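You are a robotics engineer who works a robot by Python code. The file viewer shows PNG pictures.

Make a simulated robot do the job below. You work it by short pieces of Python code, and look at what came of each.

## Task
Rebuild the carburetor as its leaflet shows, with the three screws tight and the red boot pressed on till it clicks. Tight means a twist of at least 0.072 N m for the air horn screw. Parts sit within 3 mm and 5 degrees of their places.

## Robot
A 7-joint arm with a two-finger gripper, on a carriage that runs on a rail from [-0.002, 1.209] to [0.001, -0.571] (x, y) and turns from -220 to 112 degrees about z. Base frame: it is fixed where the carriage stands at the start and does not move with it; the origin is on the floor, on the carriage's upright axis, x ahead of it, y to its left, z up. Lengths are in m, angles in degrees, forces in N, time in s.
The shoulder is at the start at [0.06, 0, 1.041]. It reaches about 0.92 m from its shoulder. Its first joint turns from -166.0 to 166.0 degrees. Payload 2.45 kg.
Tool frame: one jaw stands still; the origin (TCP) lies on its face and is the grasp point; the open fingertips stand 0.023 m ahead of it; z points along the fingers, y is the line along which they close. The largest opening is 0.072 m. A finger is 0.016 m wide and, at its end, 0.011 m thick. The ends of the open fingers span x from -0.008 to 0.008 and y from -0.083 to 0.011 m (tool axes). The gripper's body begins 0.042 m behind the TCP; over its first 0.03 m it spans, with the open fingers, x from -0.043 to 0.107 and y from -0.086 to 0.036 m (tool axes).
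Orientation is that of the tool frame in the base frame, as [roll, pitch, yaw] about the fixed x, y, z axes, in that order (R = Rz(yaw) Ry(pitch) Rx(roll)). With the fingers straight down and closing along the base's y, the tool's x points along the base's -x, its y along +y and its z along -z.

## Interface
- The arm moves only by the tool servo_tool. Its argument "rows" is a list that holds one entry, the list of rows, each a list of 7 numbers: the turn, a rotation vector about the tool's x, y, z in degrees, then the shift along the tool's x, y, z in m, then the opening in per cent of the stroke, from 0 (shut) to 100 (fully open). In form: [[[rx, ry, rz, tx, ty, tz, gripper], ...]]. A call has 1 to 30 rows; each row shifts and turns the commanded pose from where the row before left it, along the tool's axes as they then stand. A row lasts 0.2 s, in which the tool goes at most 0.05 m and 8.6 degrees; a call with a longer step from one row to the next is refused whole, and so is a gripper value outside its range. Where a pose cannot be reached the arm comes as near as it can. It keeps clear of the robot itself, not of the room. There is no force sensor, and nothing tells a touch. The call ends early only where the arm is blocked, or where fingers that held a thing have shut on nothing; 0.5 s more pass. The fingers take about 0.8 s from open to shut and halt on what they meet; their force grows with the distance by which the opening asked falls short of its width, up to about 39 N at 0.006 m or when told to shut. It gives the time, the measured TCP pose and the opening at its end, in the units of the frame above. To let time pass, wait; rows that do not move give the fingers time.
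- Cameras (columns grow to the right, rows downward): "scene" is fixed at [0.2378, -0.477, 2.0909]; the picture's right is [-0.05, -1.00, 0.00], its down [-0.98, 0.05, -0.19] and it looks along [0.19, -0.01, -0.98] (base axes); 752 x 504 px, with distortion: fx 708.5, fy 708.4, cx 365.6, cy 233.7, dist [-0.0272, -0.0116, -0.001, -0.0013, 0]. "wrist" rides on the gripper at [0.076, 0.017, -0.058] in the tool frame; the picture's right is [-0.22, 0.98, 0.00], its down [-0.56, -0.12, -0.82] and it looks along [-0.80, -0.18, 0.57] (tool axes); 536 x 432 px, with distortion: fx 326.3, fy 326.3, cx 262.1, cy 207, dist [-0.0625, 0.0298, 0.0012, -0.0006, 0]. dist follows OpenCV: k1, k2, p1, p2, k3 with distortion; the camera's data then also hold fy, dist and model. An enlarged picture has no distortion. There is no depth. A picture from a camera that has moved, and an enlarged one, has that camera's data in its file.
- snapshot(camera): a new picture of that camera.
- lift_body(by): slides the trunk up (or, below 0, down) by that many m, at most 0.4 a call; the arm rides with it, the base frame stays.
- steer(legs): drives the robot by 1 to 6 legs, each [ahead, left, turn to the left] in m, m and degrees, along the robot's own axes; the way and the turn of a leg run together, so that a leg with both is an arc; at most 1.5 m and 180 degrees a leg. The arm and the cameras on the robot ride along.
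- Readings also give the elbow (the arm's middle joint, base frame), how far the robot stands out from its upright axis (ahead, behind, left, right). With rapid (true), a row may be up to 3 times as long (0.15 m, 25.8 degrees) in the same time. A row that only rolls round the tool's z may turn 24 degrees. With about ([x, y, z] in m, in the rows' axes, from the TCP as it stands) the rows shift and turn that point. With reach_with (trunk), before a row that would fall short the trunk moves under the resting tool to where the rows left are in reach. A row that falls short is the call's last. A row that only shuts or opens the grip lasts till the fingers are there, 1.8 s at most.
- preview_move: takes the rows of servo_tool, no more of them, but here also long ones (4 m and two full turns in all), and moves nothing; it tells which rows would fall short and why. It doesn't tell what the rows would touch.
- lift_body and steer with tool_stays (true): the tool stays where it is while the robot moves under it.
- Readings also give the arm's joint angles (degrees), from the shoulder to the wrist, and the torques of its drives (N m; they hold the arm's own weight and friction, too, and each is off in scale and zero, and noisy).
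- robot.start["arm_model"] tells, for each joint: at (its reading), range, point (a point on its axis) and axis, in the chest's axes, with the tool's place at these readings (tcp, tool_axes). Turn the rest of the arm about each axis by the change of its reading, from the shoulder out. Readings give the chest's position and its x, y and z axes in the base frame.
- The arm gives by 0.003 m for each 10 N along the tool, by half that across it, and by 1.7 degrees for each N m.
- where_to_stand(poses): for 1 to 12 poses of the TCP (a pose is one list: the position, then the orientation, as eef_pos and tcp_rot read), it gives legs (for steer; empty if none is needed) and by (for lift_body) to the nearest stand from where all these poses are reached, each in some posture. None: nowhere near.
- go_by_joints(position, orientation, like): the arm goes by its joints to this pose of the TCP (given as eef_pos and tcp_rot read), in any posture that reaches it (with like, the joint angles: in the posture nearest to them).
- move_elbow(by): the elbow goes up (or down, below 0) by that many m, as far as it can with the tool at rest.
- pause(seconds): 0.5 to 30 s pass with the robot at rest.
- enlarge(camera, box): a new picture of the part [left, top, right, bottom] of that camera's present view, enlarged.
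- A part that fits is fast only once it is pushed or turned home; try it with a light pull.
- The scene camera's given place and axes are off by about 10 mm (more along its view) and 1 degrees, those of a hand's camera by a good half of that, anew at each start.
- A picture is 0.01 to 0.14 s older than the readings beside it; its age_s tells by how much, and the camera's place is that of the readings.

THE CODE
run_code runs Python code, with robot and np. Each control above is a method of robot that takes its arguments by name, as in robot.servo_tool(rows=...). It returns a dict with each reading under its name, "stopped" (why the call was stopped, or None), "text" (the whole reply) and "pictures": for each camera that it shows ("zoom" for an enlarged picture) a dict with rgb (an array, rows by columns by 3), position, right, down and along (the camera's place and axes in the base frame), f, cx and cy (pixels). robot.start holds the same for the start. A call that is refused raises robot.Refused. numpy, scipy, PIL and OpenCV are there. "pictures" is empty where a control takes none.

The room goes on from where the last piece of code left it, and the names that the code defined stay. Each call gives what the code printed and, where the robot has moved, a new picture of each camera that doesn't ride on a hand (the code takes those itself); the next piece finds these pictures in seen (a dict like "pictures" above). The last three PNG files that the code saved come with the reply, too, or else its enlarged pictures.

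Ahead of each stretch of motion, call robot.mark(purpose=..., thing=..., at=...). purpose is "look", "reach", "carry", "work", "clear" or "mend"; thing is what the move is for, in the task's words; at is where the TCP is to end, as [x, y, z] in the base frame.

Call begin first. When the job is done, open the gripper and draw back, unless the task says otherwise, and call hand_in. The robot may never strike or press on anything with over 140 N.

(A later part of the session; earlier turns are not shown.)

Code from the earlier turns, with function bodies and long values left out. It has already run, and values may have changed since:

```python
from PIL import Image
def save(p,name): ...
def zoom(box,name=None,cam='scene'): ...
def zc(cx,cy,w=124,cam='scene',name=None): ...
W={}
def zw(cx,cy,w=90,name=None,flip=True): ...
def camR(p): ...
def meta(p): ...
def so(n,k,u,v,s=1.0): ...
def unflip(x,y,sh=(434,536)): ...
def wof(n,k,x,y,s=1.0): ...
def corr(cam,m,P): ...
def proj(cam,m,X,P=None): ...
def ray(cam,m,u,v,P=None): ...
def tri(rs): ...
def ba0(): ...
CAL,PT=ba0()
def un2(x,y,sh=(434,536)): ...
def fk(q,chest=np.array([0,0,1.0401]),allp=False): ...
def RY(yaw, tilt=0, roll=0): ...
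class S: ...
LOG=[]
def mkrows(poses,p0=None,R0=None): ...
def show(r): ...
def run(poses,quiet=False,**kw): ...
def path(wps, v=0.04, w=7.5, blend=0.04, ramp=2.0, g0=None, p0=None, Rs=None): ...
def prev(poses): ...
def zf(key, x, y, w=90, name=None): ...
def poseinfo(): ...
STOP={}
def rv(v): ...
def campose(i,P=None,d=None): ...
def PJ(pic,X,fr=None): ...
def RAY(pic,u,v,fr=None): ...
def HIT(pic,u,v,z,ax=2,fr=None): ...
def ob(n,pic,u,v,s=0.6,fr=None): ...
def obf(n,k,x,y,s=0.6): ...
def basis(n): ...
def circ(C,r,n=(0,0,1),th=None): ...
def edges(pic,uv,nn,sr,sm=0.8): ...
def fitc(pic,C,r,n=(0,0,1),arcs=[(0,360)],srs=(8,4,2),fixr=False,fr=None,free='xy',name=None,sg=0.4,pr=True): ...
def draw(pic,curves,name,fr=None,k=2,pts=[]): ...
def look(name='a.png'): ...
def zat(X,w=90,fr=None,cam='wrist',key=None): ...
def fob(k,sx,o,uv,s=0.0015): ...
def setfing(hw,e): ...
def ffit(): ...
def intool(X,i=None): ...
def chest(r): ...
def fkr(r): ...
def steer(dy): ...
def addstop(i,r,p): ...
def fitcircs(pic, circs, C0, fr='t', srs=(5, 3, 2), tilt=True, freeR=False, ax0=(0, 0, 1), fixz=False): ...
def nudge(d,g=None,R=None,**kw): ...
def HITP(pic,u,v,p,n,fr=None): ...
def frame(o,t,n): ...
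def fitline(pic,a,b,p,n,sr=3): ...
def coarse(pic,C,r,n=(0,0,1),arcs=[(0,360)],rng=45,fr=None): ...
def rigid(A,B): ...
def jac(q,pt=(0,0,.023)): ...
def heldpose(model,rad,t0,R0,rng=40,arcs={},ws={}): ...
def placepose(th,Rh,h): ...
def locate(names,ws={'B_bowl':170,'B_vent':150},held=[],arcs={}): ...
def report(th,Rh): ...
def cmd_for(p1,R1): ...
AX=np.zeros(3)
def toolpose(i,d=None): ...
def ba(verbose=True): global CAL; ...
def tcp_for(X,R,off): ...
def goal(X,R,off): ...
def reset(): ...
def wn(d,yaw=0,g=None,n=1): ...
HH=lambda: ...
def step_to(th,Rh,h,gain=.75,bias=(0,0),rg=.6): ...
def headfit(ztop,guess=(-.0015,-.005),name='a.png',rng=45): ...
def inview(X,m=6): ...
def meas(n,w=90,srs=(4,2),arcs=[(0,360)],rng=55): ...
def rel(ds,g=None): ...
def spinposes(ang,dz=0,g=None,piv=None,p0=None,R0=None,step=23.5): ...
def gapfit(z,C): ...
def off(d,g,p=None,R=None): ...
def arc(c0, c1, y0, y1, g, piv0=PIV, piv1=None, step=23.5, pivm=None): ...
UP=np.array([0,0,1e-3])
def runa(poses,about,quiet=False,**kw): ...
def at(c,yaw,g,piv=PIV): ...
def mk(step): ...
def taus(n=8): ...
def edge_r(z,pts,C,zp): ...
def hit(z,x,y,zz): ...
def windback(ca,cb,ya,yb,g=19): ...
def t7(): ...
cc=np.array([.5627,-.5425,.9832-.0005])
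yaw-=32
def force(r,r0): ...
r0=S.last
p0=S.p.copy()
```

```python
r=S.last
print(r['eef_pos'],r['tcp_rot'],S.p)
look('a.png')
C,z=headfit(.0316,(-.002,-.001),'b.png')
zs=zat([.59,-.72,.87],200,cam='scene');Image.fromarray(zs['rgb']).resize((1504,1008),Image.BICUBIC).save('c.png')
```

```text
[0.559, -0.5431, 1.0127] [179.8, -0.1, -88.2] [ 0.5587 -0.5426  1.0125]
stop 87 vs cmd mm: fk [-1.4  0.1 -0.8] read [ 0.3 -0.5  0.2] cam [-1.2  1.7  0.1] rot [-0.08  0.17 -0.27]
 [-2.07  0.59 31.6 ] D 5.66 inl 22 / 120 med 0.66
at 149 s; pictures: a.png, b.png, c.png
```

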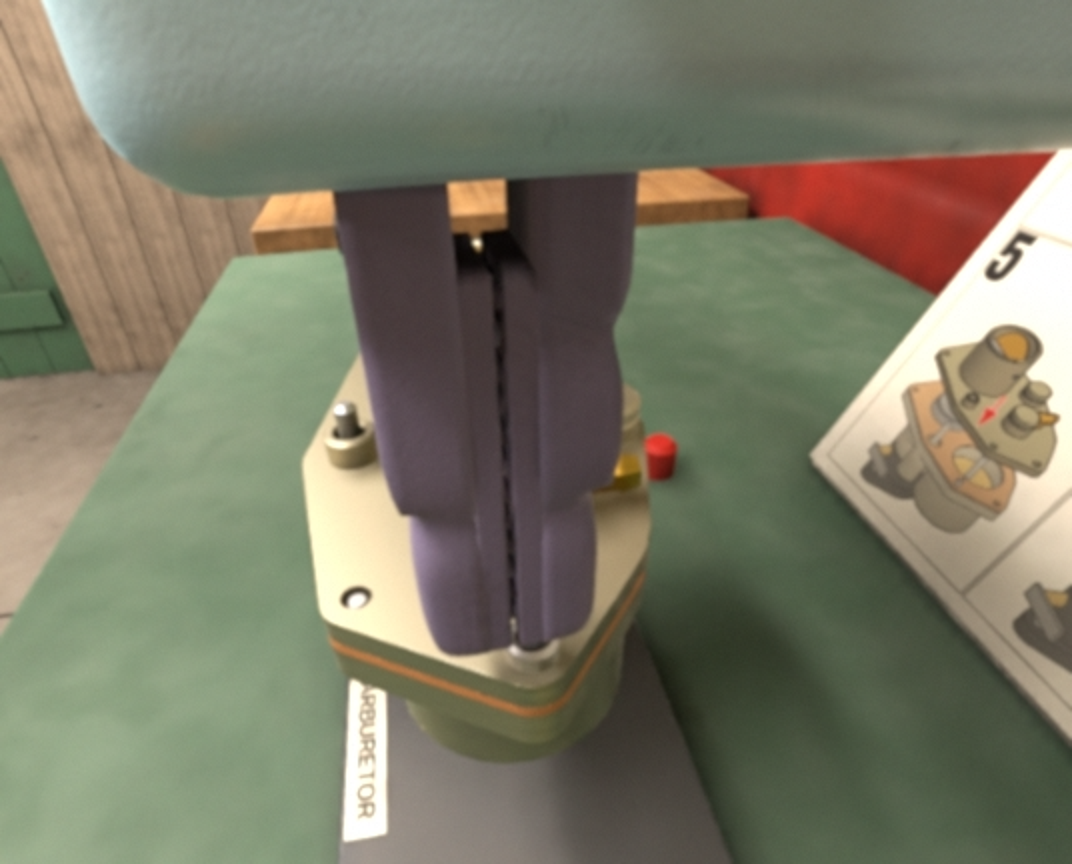

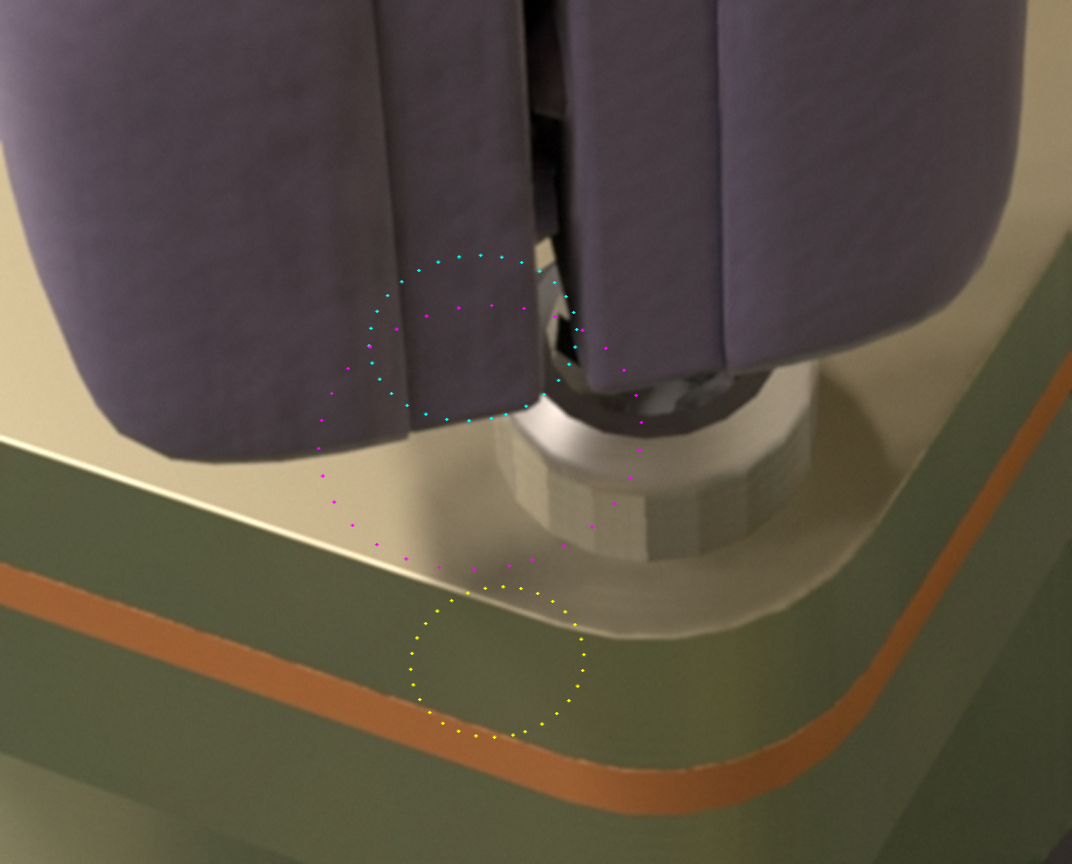

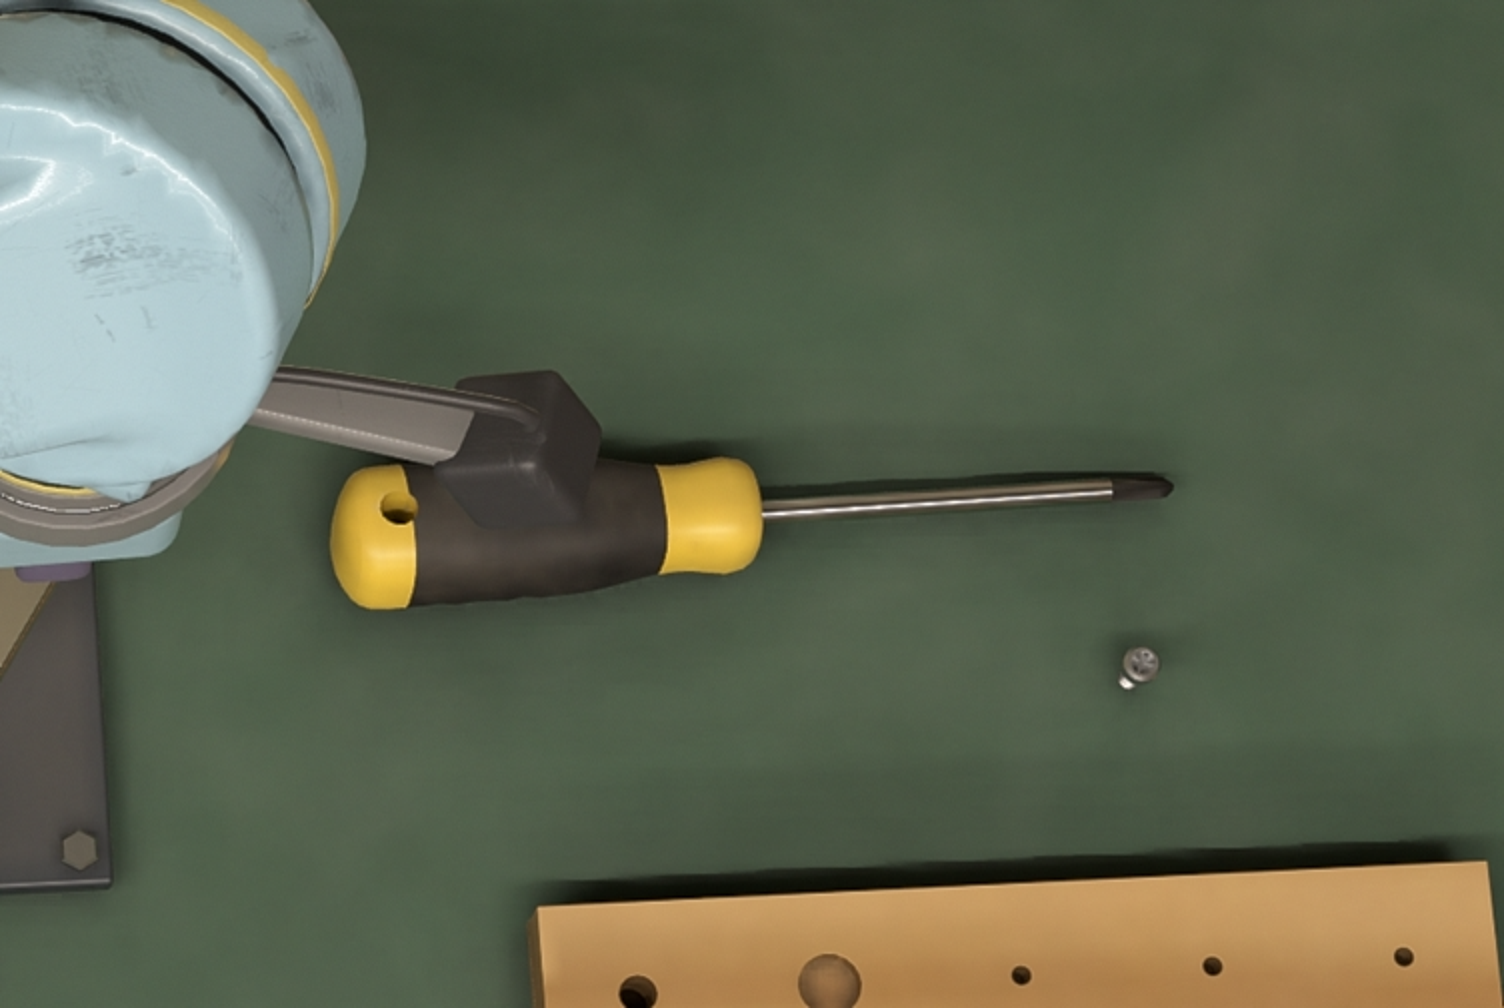

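```python
s=STOP[87];S.p=(s['fk']*.5+s['pr']*.25+s['pc']*.25);S.R=s['R0'].copy();print(S.p)
OFFS=np.array([-.005,-.0062,.0195])
Rg=RY(50);ph=tcp_for(PT['s2']+[0,0,.016],Rg,OFFS)+[.001,0,0]
ps=path([(S.p+[0,-.02,.012],RY(-75),5),(np.array([.553,-.66,1.01]),RY(-25),22),(ph+[0,0,.04],RY(38),22),(ph,Rg,22)],w=8.3)
ps.append(ps[-1]);print(len(ps),ph);prev(ps)
robot.mark(purpose='reach',thing='second screw',at=[float(v) for v in ph-[0,0,.016]])
run(ps);look('a.png')
X=intool(PT['s2']);print(X*1e3)
C,z=headfit(X[2],X[:2],'b.png')
```

```text
[ 0.5578 -0.5423  1.0122]
20 [ 0.5537 -0.8084  0.9094]
every row is in reach
t 153.6 pos [0.5537, -0.8082, 0.909] rot [-179.8, -0.3, 49.9] open 0.0139 | err mm [-0.   0.2 -0.4] deg [ 0.36 -0.04 -0.1 ] stopped None
   q [32.8, 74.4, -50.5, 40.1, 20.8, 94.8, 38.7] tau [1.5, -40.67, -3.26, -5.58, 0.26, 0.08, 0.04] chest [0.0006, -0.2988, 1.0418]
stop 88 vs cmd mm: fk [ 0.6 -1.1 -0.1] read [-0.   0.2 -0.4] cam [-0.1 -2.4  0.2] rot [ 0.23 -0.09 -0.08]
[-5.3135 -7.7209 35.4343]
 [-5.84 -8.18 35.43] D 5.66 inl 88 / 120 med 0.63
at 154 s; pictures: scene, a.png, b.png
```

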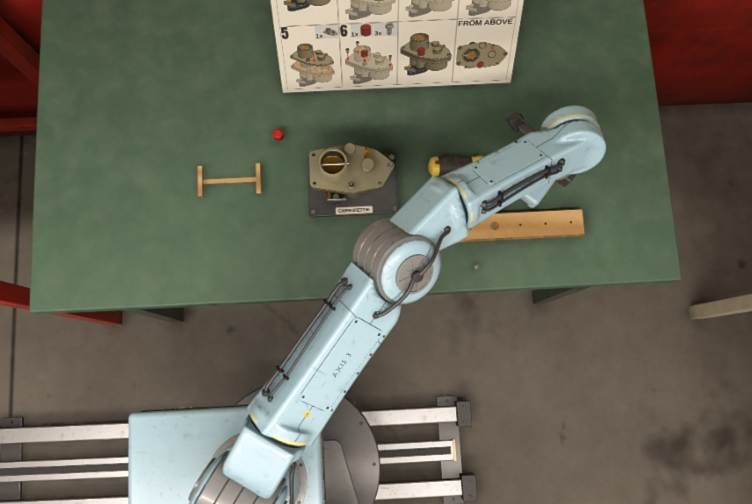

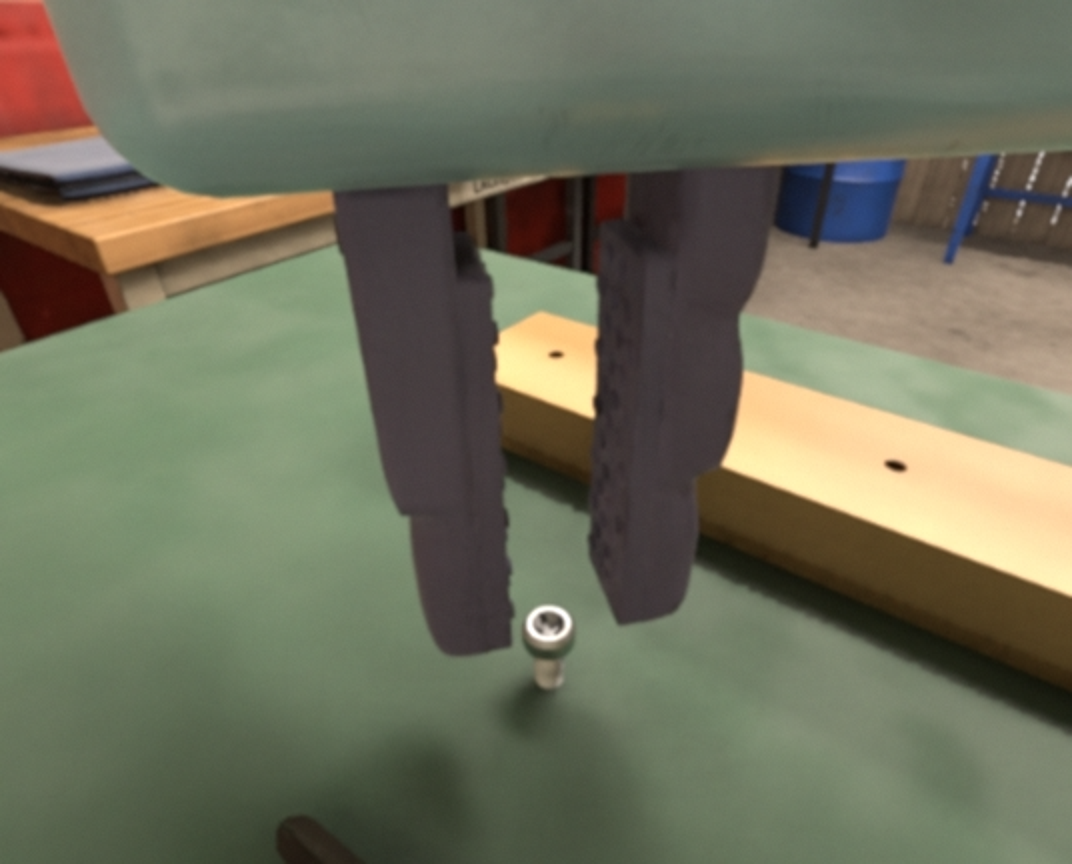

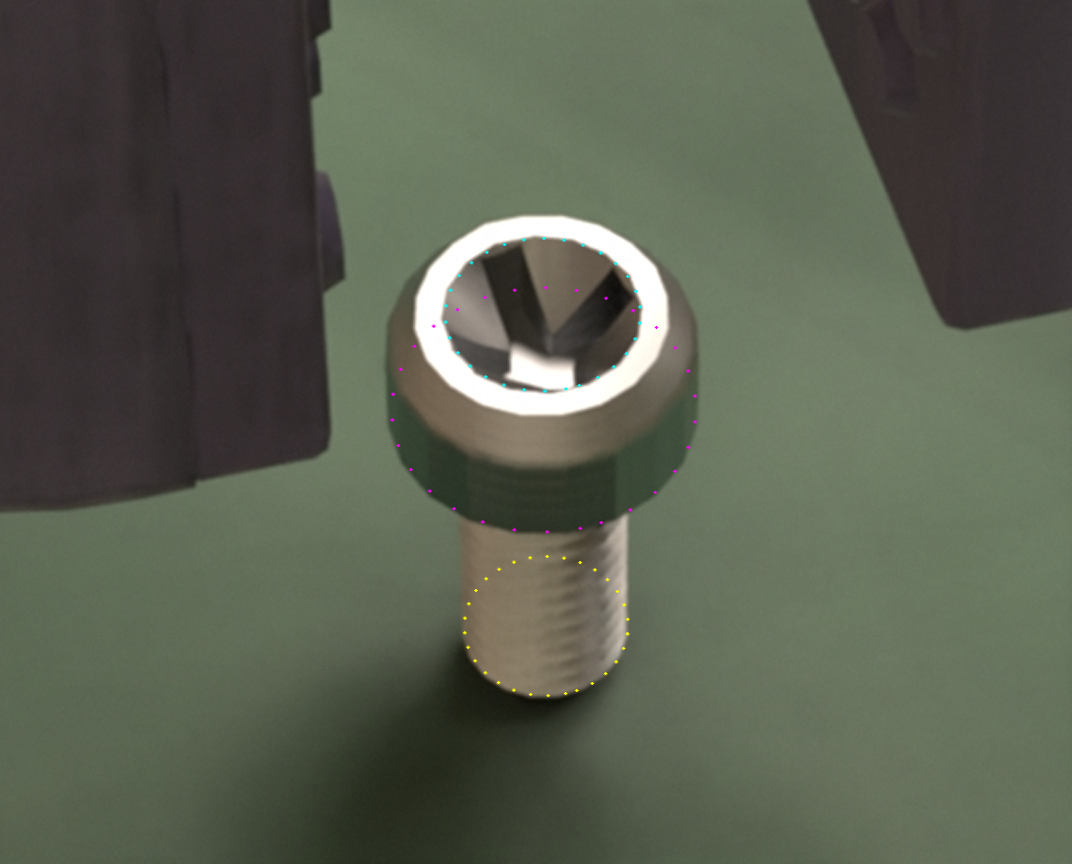

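```python
locate(['r3','r5'])
X=intool(PT['s2']);print(X*1e3)
C,z=headfit(X[2],X[:2],None)
C2,r=fitc(z,C,.00283,srs=(3,2),fr='t');
c,_=campose('t');print('by size',np.round((c+(C2-c)*.00283/r)*1e3,2))
C3,r3=fitc(z,C+[0,0,.0041],.0045,arcs=[(-60,80)],srs=(4,2),fr='t');print('by size',np.round((c+(C3-c)*.0045/r3)*1e3,2))
for k in ['head59','head60','head61','head72','head74']:
    if k in W: print(k,W[k]['stop'])
C72,r=fitc(W['head72'],np.array([-1.65,-5.68,20.7])*1e-3,.00283,srs=(3,2),fr='t');C72,r=fitc(W['head72'],np.array([-1.65,-5.68,24.8])*1e-3,.0045,arcs=[(-60,80)],srs=(3,2),fr='t')
```

```text
r3 [ 469.4  -770.35  878.06] D 4.77 inl 115 / 120 med 0.25
r5 [ 469.71 -861.31  878.07] D 4.65 inl 120 / 120 med 0.23
located: true-cmd mm [ 2.07 -1.06 -0.96] deg [ 0.17 -0.1  -0.11] res [ 0.3 -0.8 -0.9 -0.7 -0.1 -0.3  0.2 -0.3 -0.2  0.4]
[-4.8213 -8.4849 34.5261]
 [-5.12 -7.99 34.53] D 5.66 inl 109 / 120 med 0.47
 [-5.12 -7.97 34.53] D 5.71 inl 111 / 120 med 0.24
by size [-4.52 -7.84 33.81]
 [-5.13 -7.97 38.63] D 9.04 inl 47 / 47 med 0.23
by size [-4.78 -7.89 38.19]
head60 60
head61 61
head72 72
head74 74
 [-1.64 -5.68 20.7 ] D 5.69 inl 113 / 120 med 0.25
 [-1.6  -5.67 24.8 ] D 8.98 inl 42 / 47 med 0.24
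at 154 s; pictures: 643_zoom.png, 644_zoom.png, 645_zoom.png
```

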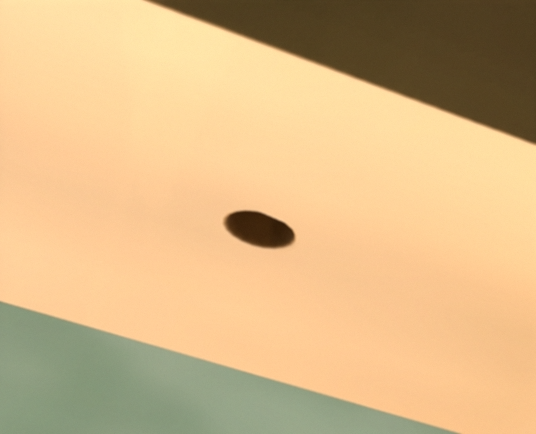

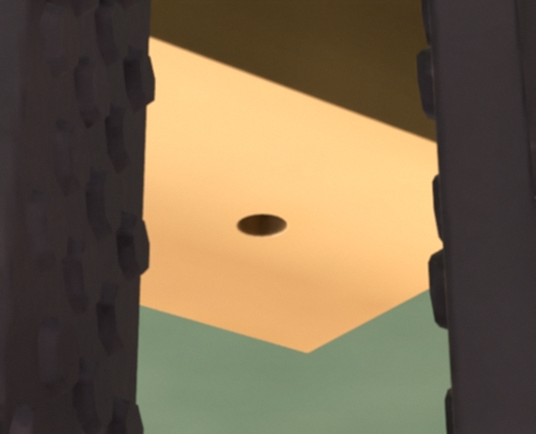

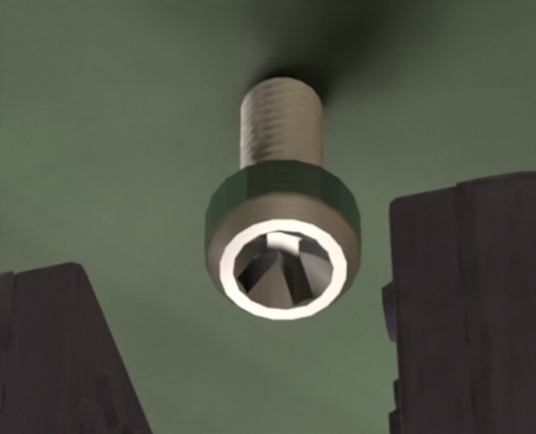

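```python
rel([[0,-1.0,4],[0,-1.0,10],[0,-1.0,14.7],[0,-1.0,14.7]]);look(None);locate(['r3'])
X=intool(PT['s2']);print(X*1e3)
def hf(zg,guess,name='b.png'):
    C,z=headfit(zg,guess,None);c,_=campose('t')
    C2,r=fitc(z,C,.00283,srs=(3,2),fr='t',pr=False);A=c+(C2-c)*.002842/r
    draw(z,[circ(A,.002842)[::3],circ(A+[0,0,.0041],.0045)[::3],circ(A+[0,0,.0145],.00255)[::3]],name,'t')
    print('by size',np.round(A*1e3,2));return C,z,A
C,z,A=hf(X[2],X[:2])
```

```text
t 154.7 pos [0.5512, -0.8082, 0.8949] rot [-179.8, -0.3, 49.8] open 0.0139 | err mm [-1.8 -0.4  0.2] deg [ 0.36 -0.04 -0.2 ] stopped None
   q [32.6, 75.0, -50.1, 41.5, 21.8, 92.8, 39.0] tau [1.69, -39.9, -3.16, -5.41, 0.29, 0.05, 0.01] chest [0.0006, -0.2989, 1.0418]
stop 89 vs cmd mm: fk [-1.2 -2.   1. ] read [-1.8 -0.4  0.2] cam [-0.6 -2.1 -0.7] rot [ 0.29 -0.01 -0.25]
r3 [ 469.73 -770.41  878.06] D 4.75 inl 111 / 120 med 0.22
located: true-cmd mm [ 0.89 -1.46 -0.2 ] deg [ 0.29 -0.02 -0.25] res [ 0.4 -0.7 -0.6 -0.1 -0.1  0.1  0.  -0. ]
[-3.7275 -6.7964 20.6017]
 [-3.92 -6.43 20.6 ] D 5.66 inl 112 / 120 med 0.27
by size [-3.93 -6.43 20.61]
at 155 s; pictures: scene, b.png
```

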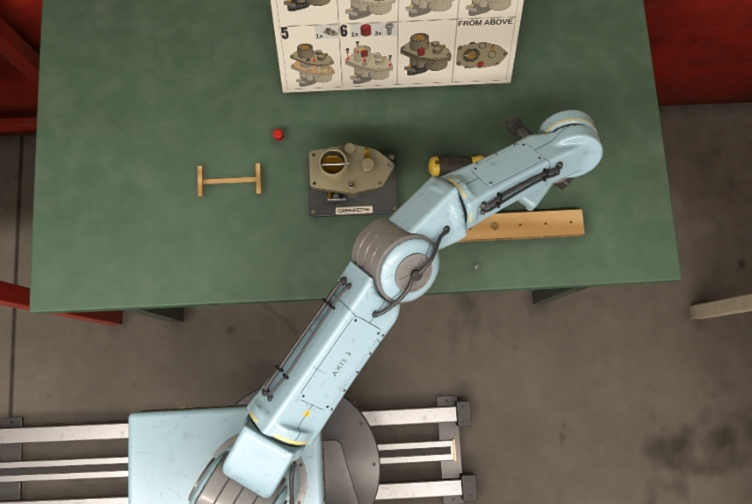

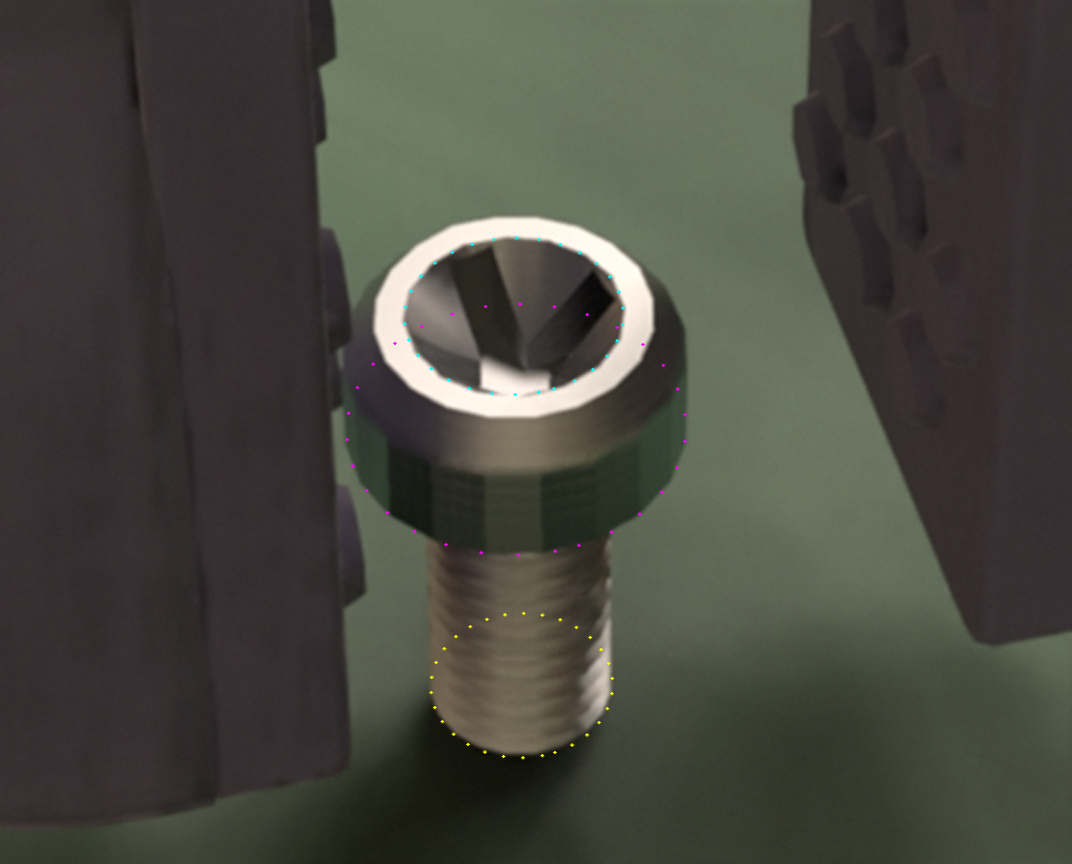

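```python
p=S.p+S.R@np.array([1.0,-.9,1.2])*1e-3
run([(p,S.R,22),(p,S.R,22),(p,S.R,0)]);look(None)
C,z,A=hf(.0195,(-.005,-.0047))
```

```text
t 155.9 pos [0.5507, -0.8082, 0.8955] rot [-179.8, -0.3, 49.8] open 0.0081 | err mm [-2.2 -1.8  2. ] deg [ 0.36 -0.04 -0.2 ] stopped None
   q [32.1, 74.7, -50.0, 42.7, 22.1, 92.0, 38.8] tau [2.06, -38.97, -3.29, -5.73, 0.14, 0.11, 0.0] chest [0.0006, -0.2988, 1.0418]
stop 90 vs cmd mm: fk [-1.3 -0.9  1. ] read [-2.2 -1.8  2. ] cam [-0.9 -0.5  0.4] rot [ 0.27 -0.03 -0.18]
 [-4.86 -4.52 19.5 ] D 5.66 inl 79 / 120 med 0.47
by size [-5.66 -4.69 20.29]
at 156 s; pictures: scene, b.png
```

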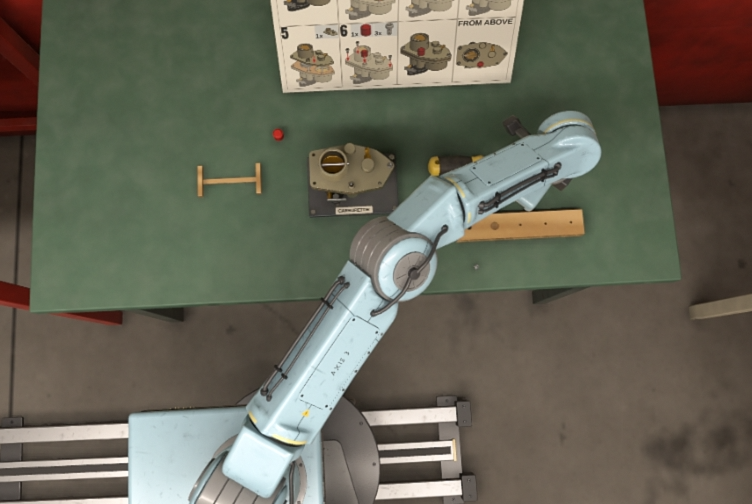

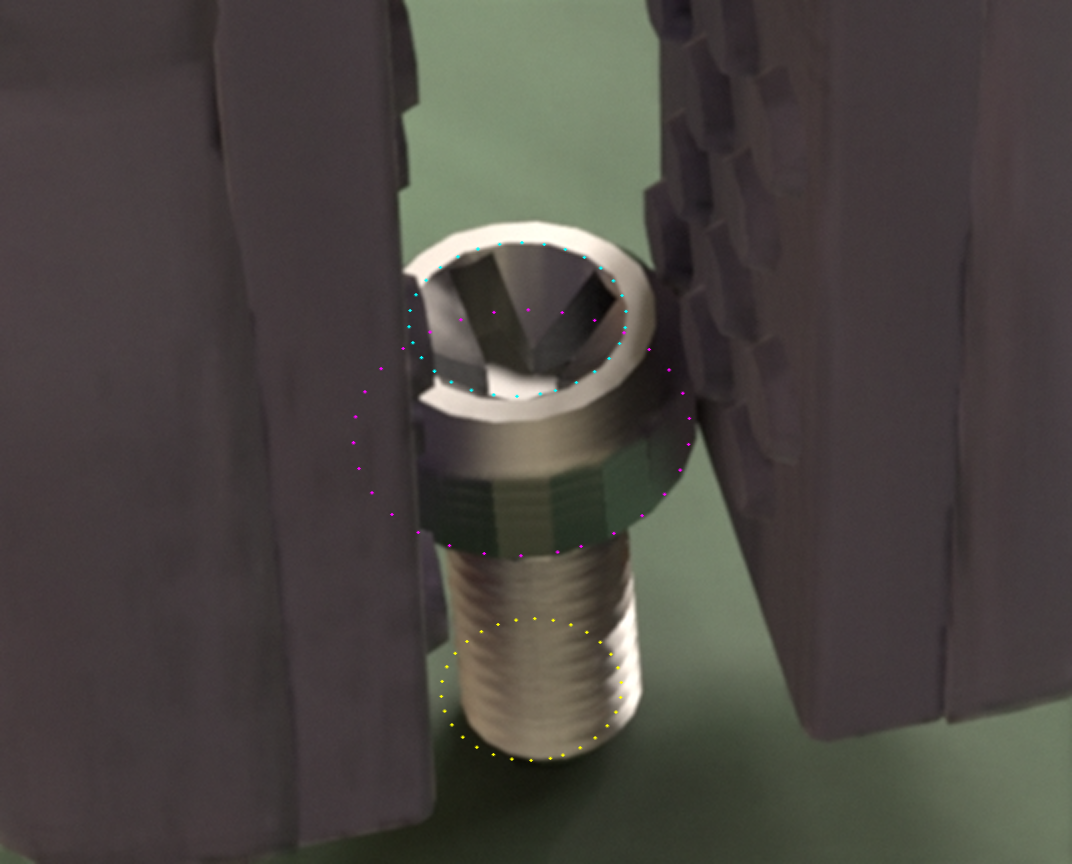

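```python
TIPO=np.array([-.0054,-.0047,.0355])
R1=RY(95);ph=tcp_for(PT['H_lf']+[.0012,.0016,.004],R1,TIPO)
ps=path([(S.p+[0,0,.05],RY(50),0),(np.array([.60,-.66,1.05]),RY(62),0),(np.array([.625,-.43,1.06]),RY(88),0),(ph+[.008,.012,.018],R1,0),(ph,R1,0)],blend=.05)
ps.append(ps[-1]);print(len(ps),ph);prev(ps)
for p,R,g in ps[-12:]:
    t=p+R@(TIPO+AX);print(np.round(t,4),round(np.linalg.norm(t[:2]-PT['B_vent'][:2])*1e3,1))
robot.mark(purpose='carry',thing='second screw',at=[float(v) for v in ph-[0,0,.012]])
run(ps);look('a.png')
C,z,A=hf(.020,(-.0054,-.0047));print(intool(PT['H_lf'])*1e3)
```

```text
17 [ 0.5896 -0.413   1.0158]
every row is in reach
[ 0.5834 -0.696   0.9891] 246.2
[ 0.5918 -0.6641  1.006 ] 215.4
[ 0.5981 -0.6292  1.0151] 182.1
[ 0.6026 -0.5916  1.0176] 146.8
[ 0.607  -0.5537  1.0192] 112.7
[ 0.6113 -0.5158  1.0209] 82.2
[ 0.6157 -0.4779  1.0226] 61.1
[ 0.6179 -0.4412  1.0223] 57.9
[ 0.6027 -0.4145  1.0068] 55.5
[ 0.5904 -0.4106  0.9903] 50.0
[ 0.586  -0.4172  0.9803] 42.0
[ 0.586  -0.4172  0.9803] 42.0
t 159.6 pos [0.5883, -0.4132, 1.016] rot [179.9, 0.2, 94.8] open 0.0081 | err mm [-1.3 -0.2  0.2] deg [-0.19 -0.12 -0.2 ] stopped None
   q [-18.9, 43.1, -51.0, 92.8, 16.5, 73.1, 22.9] tau [1.68, -28.39, -3.78, -6.57, 0.2, 0.07, 0.05] chest [-0.0003, -0.2988, 1.0401]
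stop 91 vs cmd mm: fk [-1.9 -0.3 -0.9] read [-1.3 -0.2  0.2] cam [-1.4 -1.  -0.2] rot [-0.17 -0.15 -0.21]
 [-5.36 -4.66 20.  ] D 5.66 inl 79 / 120 med 0.26
by size [-5.54 -4.69 20.18]
[-6.5552 -4.7267 39.0834]
at 160 s; pictures: scene, a.png, b.png
```

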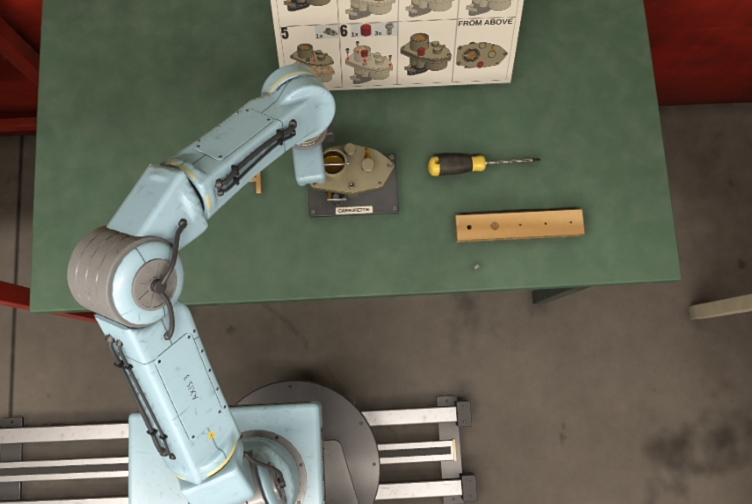

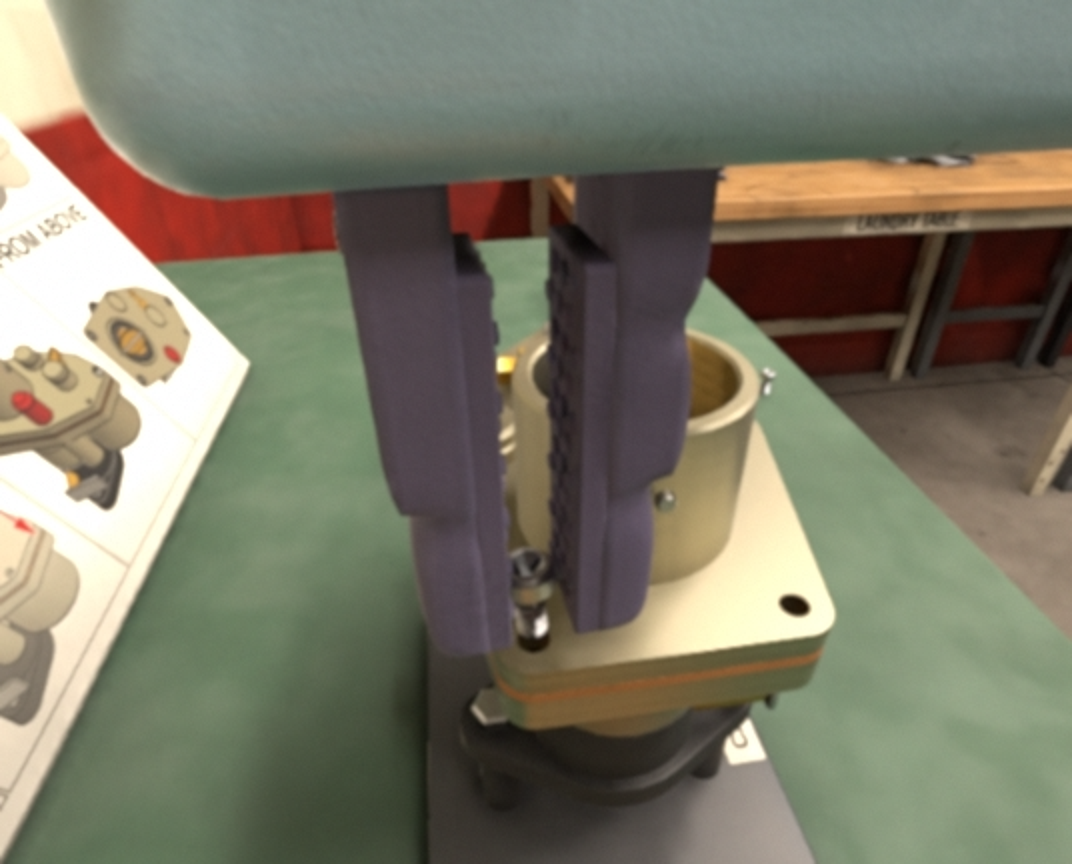

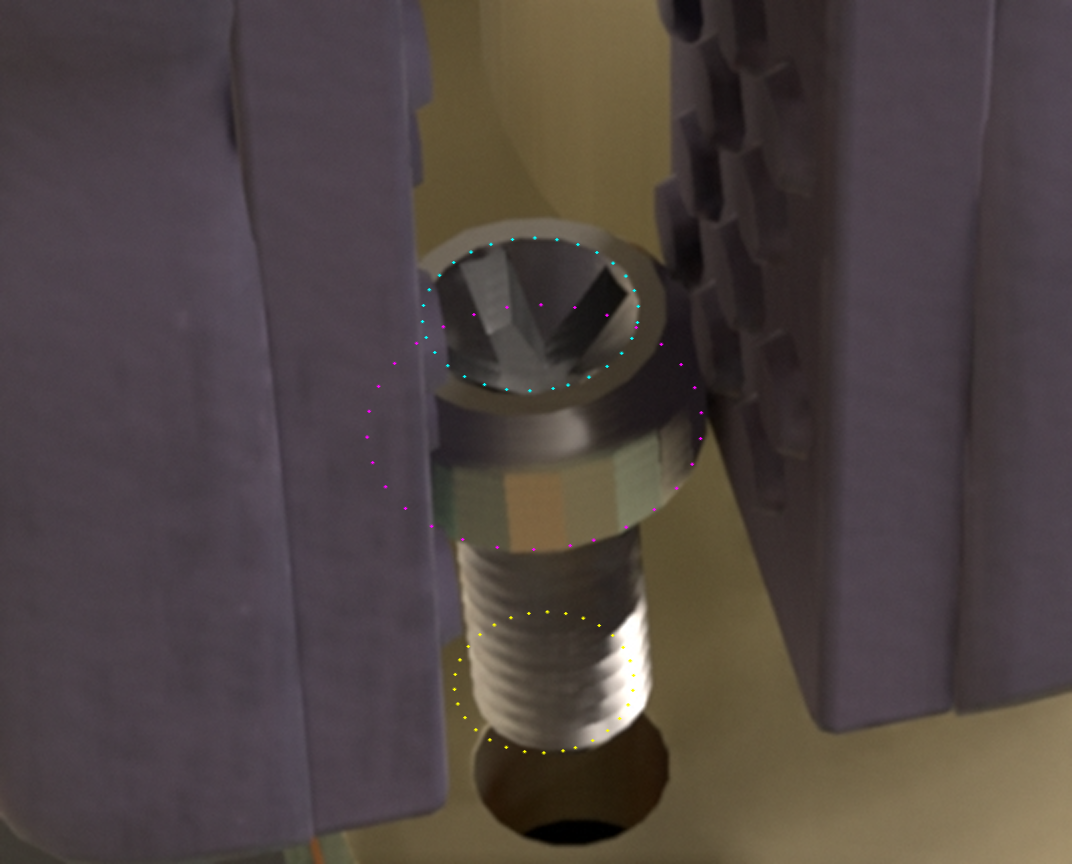

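```python
def tiphole(hn,others,tip=(-.0057,-.0052),arcsH=[(-100,100)]):
    i=len(LOG);p,R=toolpose(i);yw=np.degrees(np.arctan2(R[1,0],R[0,0]))
    locate([hn]+others,arcs={hn:[(yw-100,yw+100)]})
    H=intool(PT[hn]);z=zat([-.0055,-.005,.028],90,'t')
    T,_=fitc(z,np.array([tip[0],tip[1],A[2]+.0145]),.00255,arcs=[(-90,90)],srs=(5,3,2),fr='t',fixr=True)
    H2,_=fitc(z,H,.00283,arcs=arcsH,srs=(5,3,2),fr='t',fixr=True)
    draw(z,[circ(T,.00255)[::3],circ(H2,.00283)[::3]],'b.png','t');print('hole-tip',np.round((H2-T)*1e3,2));return T,H2
T,H=tiphole('H_lf',['H_ln'])
```

```text
H_lf [ 583.83 -421.55  976.26] D 5.33 inl 63 / 67 med 0.27
H_ln [ 536.03 -418.34  976.2 ] D 5.74 inl 120 / 120 med 0.25
located: true-cmd mm [ 0.56  2.28 -1.74] deg [-0.17  0.93  1.08] res [  1.4   1.1  -1.3   0.   12.7  15.1  -1.1 -11.9   1.2  12.4]
 [-5.49 -5.18 34.68] D 5.1 inl 56 / 60 med 0.24
 [-8.3  -5.54 37.86] D 5.66 inl 23 / 67 med 0.31
hole-tip [-2.81 -0.36  3.19]
at 160 s; pictures: b.png
```

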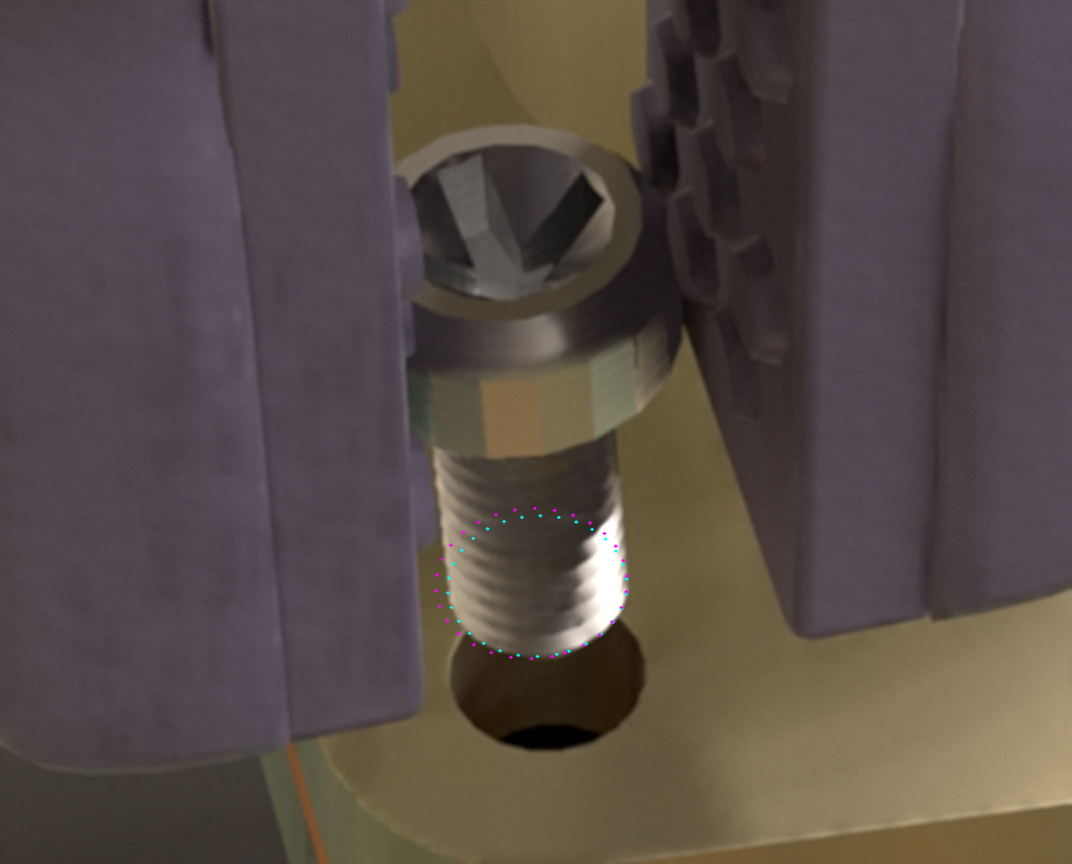

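```python
reset();locate(['H_ln'])
H=intool(PT['H_lf']);print(H*1e3)
z=zat([-.0055,-.005,.028],90,'t')
Hg=hit(z,548,673,H[2]);H2,r=fitc(z,Hg,.00283,arcs=[(-110,110)],srs=(5,3,2),fr='t')
draw(z,[circ(T,.00255)[::3],circ(H2,r)[::3]],'b.png','t');print('hole-tip',np.round((H2-T)*1e3,2))
```

```text
H_ln [ 536.03 -418.34  976.2 ] D 5.75 inl 120 / 120 med 0.24
located: true-cmd mm [-0.09  0.64 -0.39] deg [-0.17 -0.16 -0.21] res [ 0.7 -0.6  0.  -0.  -0.   0.   0.   0. ]
[-5.9434 -5.3573 39.1165]
 [-5.98 -5.49 39.12] D 5.69 inl 74 / 74 med 0.23
hole-tip [-0.49 -0.31  4.44]
at 160 s; pictures: b.png
```

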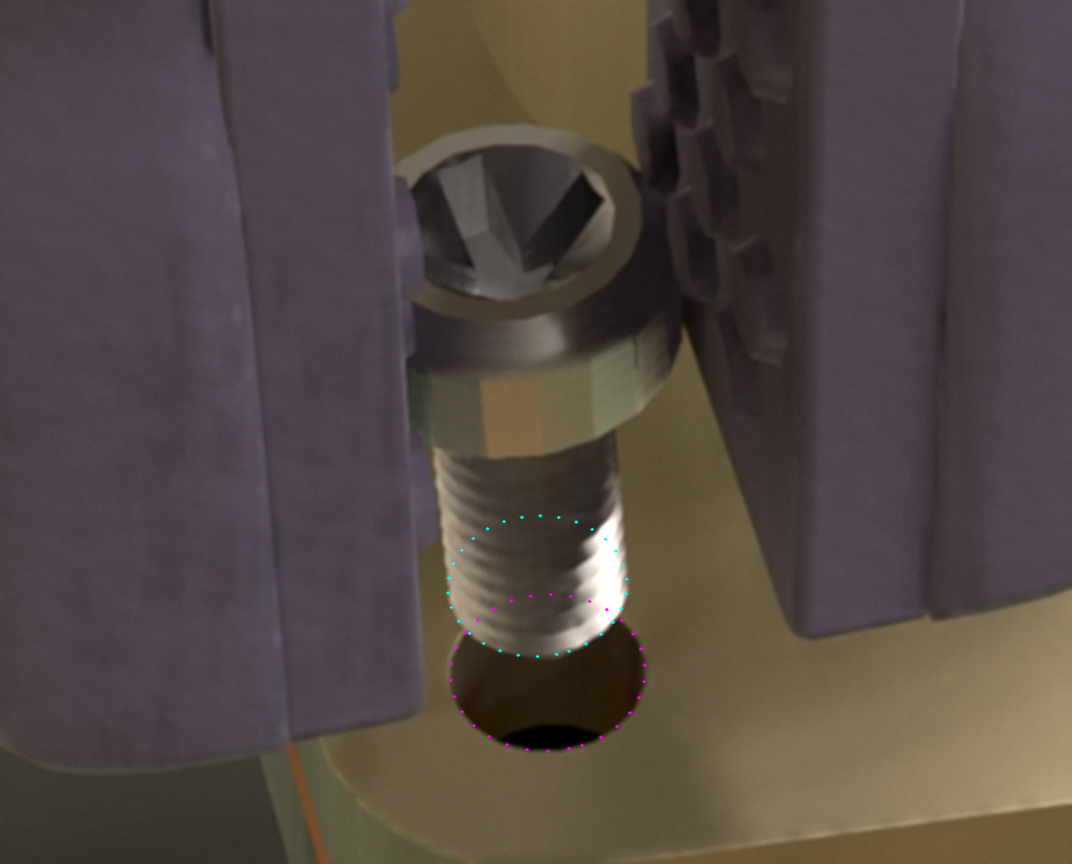

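```python
rel([[-.35,0,2],[-.35,0,3.6],[-.35,0,3.6]]);look(None);locate(['H_ln'])
H=intool(PT['H_lf']);print(H*1e3,'hole-tip',np.round((H-T)*1e3,2))
z=zat([-.0055,-.005,.028],90,'t');draw(z,[circ(T,.00255)[::3],circ(H,.00283)[::3]],'b.png','t')
```

```text
t 160.3 pos [0.5889, -0.4149, 1.0119] rot [179.9, 0.1, 94.8] open 0.0081 | err mm [-0.7 -1.6 -0.3] deg [-0.09 -0.11 -0.2 ] stopped None
   q [-18.7, 43.3, -50.8, 93.0, 16.9, 72.7, 22.8] tau [1.99, -28.28, -3.63, -6.59, 0.21, 0.03, 0.0] chest [0.0, -0.2988, 1.0401]
stop 92 vs cmd mm: fk [-1.8 -0.7 -0.6] read [-0.7 -1.6 -0.3] cam [-1.3 -1.3 -0.4] rot [-0.11 -0.13 -0.25]
H_ln [ 536.85 -417.61  976.2 ] D 5.69 inl 120 / 120 med 0.24
located: true-cmd mm [-0.4  -0.07  0.17] deg [-0.12 -0.13 -0.25] res [ 0.2 -0.8  0.6 -0.   0.   0.1  0.   0. ]
[-4.9607 -4.9664 36.0685] hole-tip [0.53 0.21 1.39]
at 160 s; pictures: scene, b.png
```

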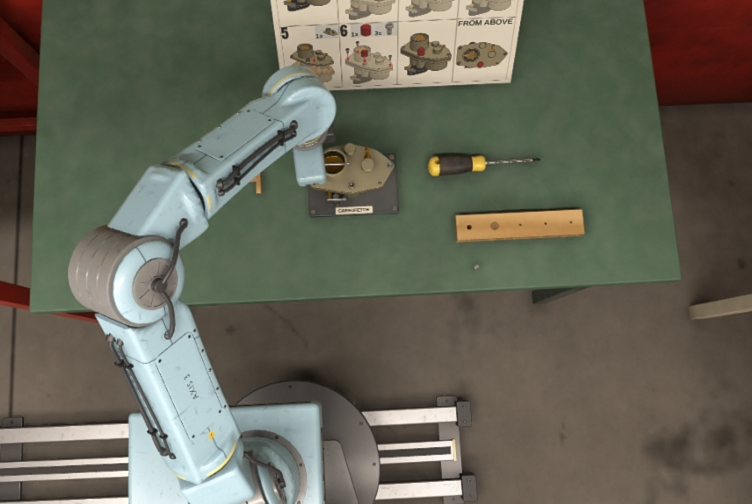

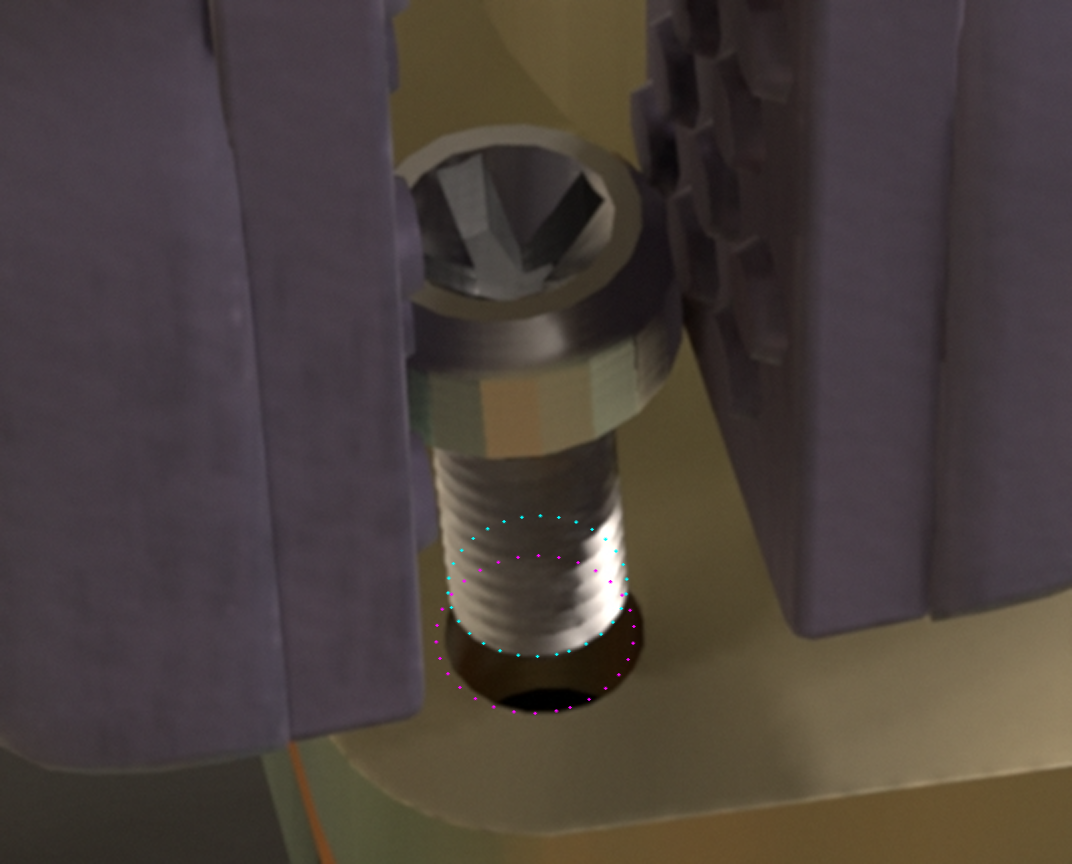

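```python
H2,r=fitc(z,H+[0,-.00025,0],.00283,arcs=[(-110,110)],srs=(5,3,2),fr='t')
r0=S.last
rel([[.35,0,0.3],[.35,0,2],[.35,0,3.5],[.35,0,3.5]]);print(force(S.last,r0));look(None);locate(['H_ln'])
H=intool(PT['H_lf']);print(H*1e3,'hole-tip',np.round((H-T)*1e3,2))
z=zat([-.0055,-.005,.028],90,'t');draw(z,[circ(T,.00255)[::3],circ(H,.00283)[::3]],'b.png','t')
```

```text
[-4.92 -5.24 36.07] D 5.69 inl 72 / 74 med 0.24
t 161.2 pos [0.5895, -0.4136, 1.0095] rot [179.9, 0.2, 94.8] open 0.0081 | err mm [-0.1 -0.6  0.8] deg [-0.19 -0.12 -0.2 ] stopped None
   q [-18.7, 43.5, -50.7, 93.1, 17.1, 72.4, 22.9] tau [1.72, -27.95, -3.37, -6.64, 0.22, 0.08, 0.01] chest [-0.0001, -0.2988, 1.0401]
[ 0.1  0.3 -0.5]
stop 93 vs cmd mm: fk [-1.7 -0.8  0.6] read [-0.1 -0.6  0.8] cam [-0.3 -1.5  1. ] rot [-0.16 -0.11 -0.27]
H_ln [ 536.52 -417.83  976.2 ] D 5.69 inl 120 / 120 med 0.24
located: true-cmd mm [0.14 0.06 0.95] deg [-0.17 -0.11 -0.27] res [ 0.4 -0.8  0.4 -0.   0.   0.1  0.   0. ]
[-5.3835 -5.4956 33.362 ] hole-tip [ 0.11 -0.32 -1.32]
at 161 s; pictures: scene, b.png
```

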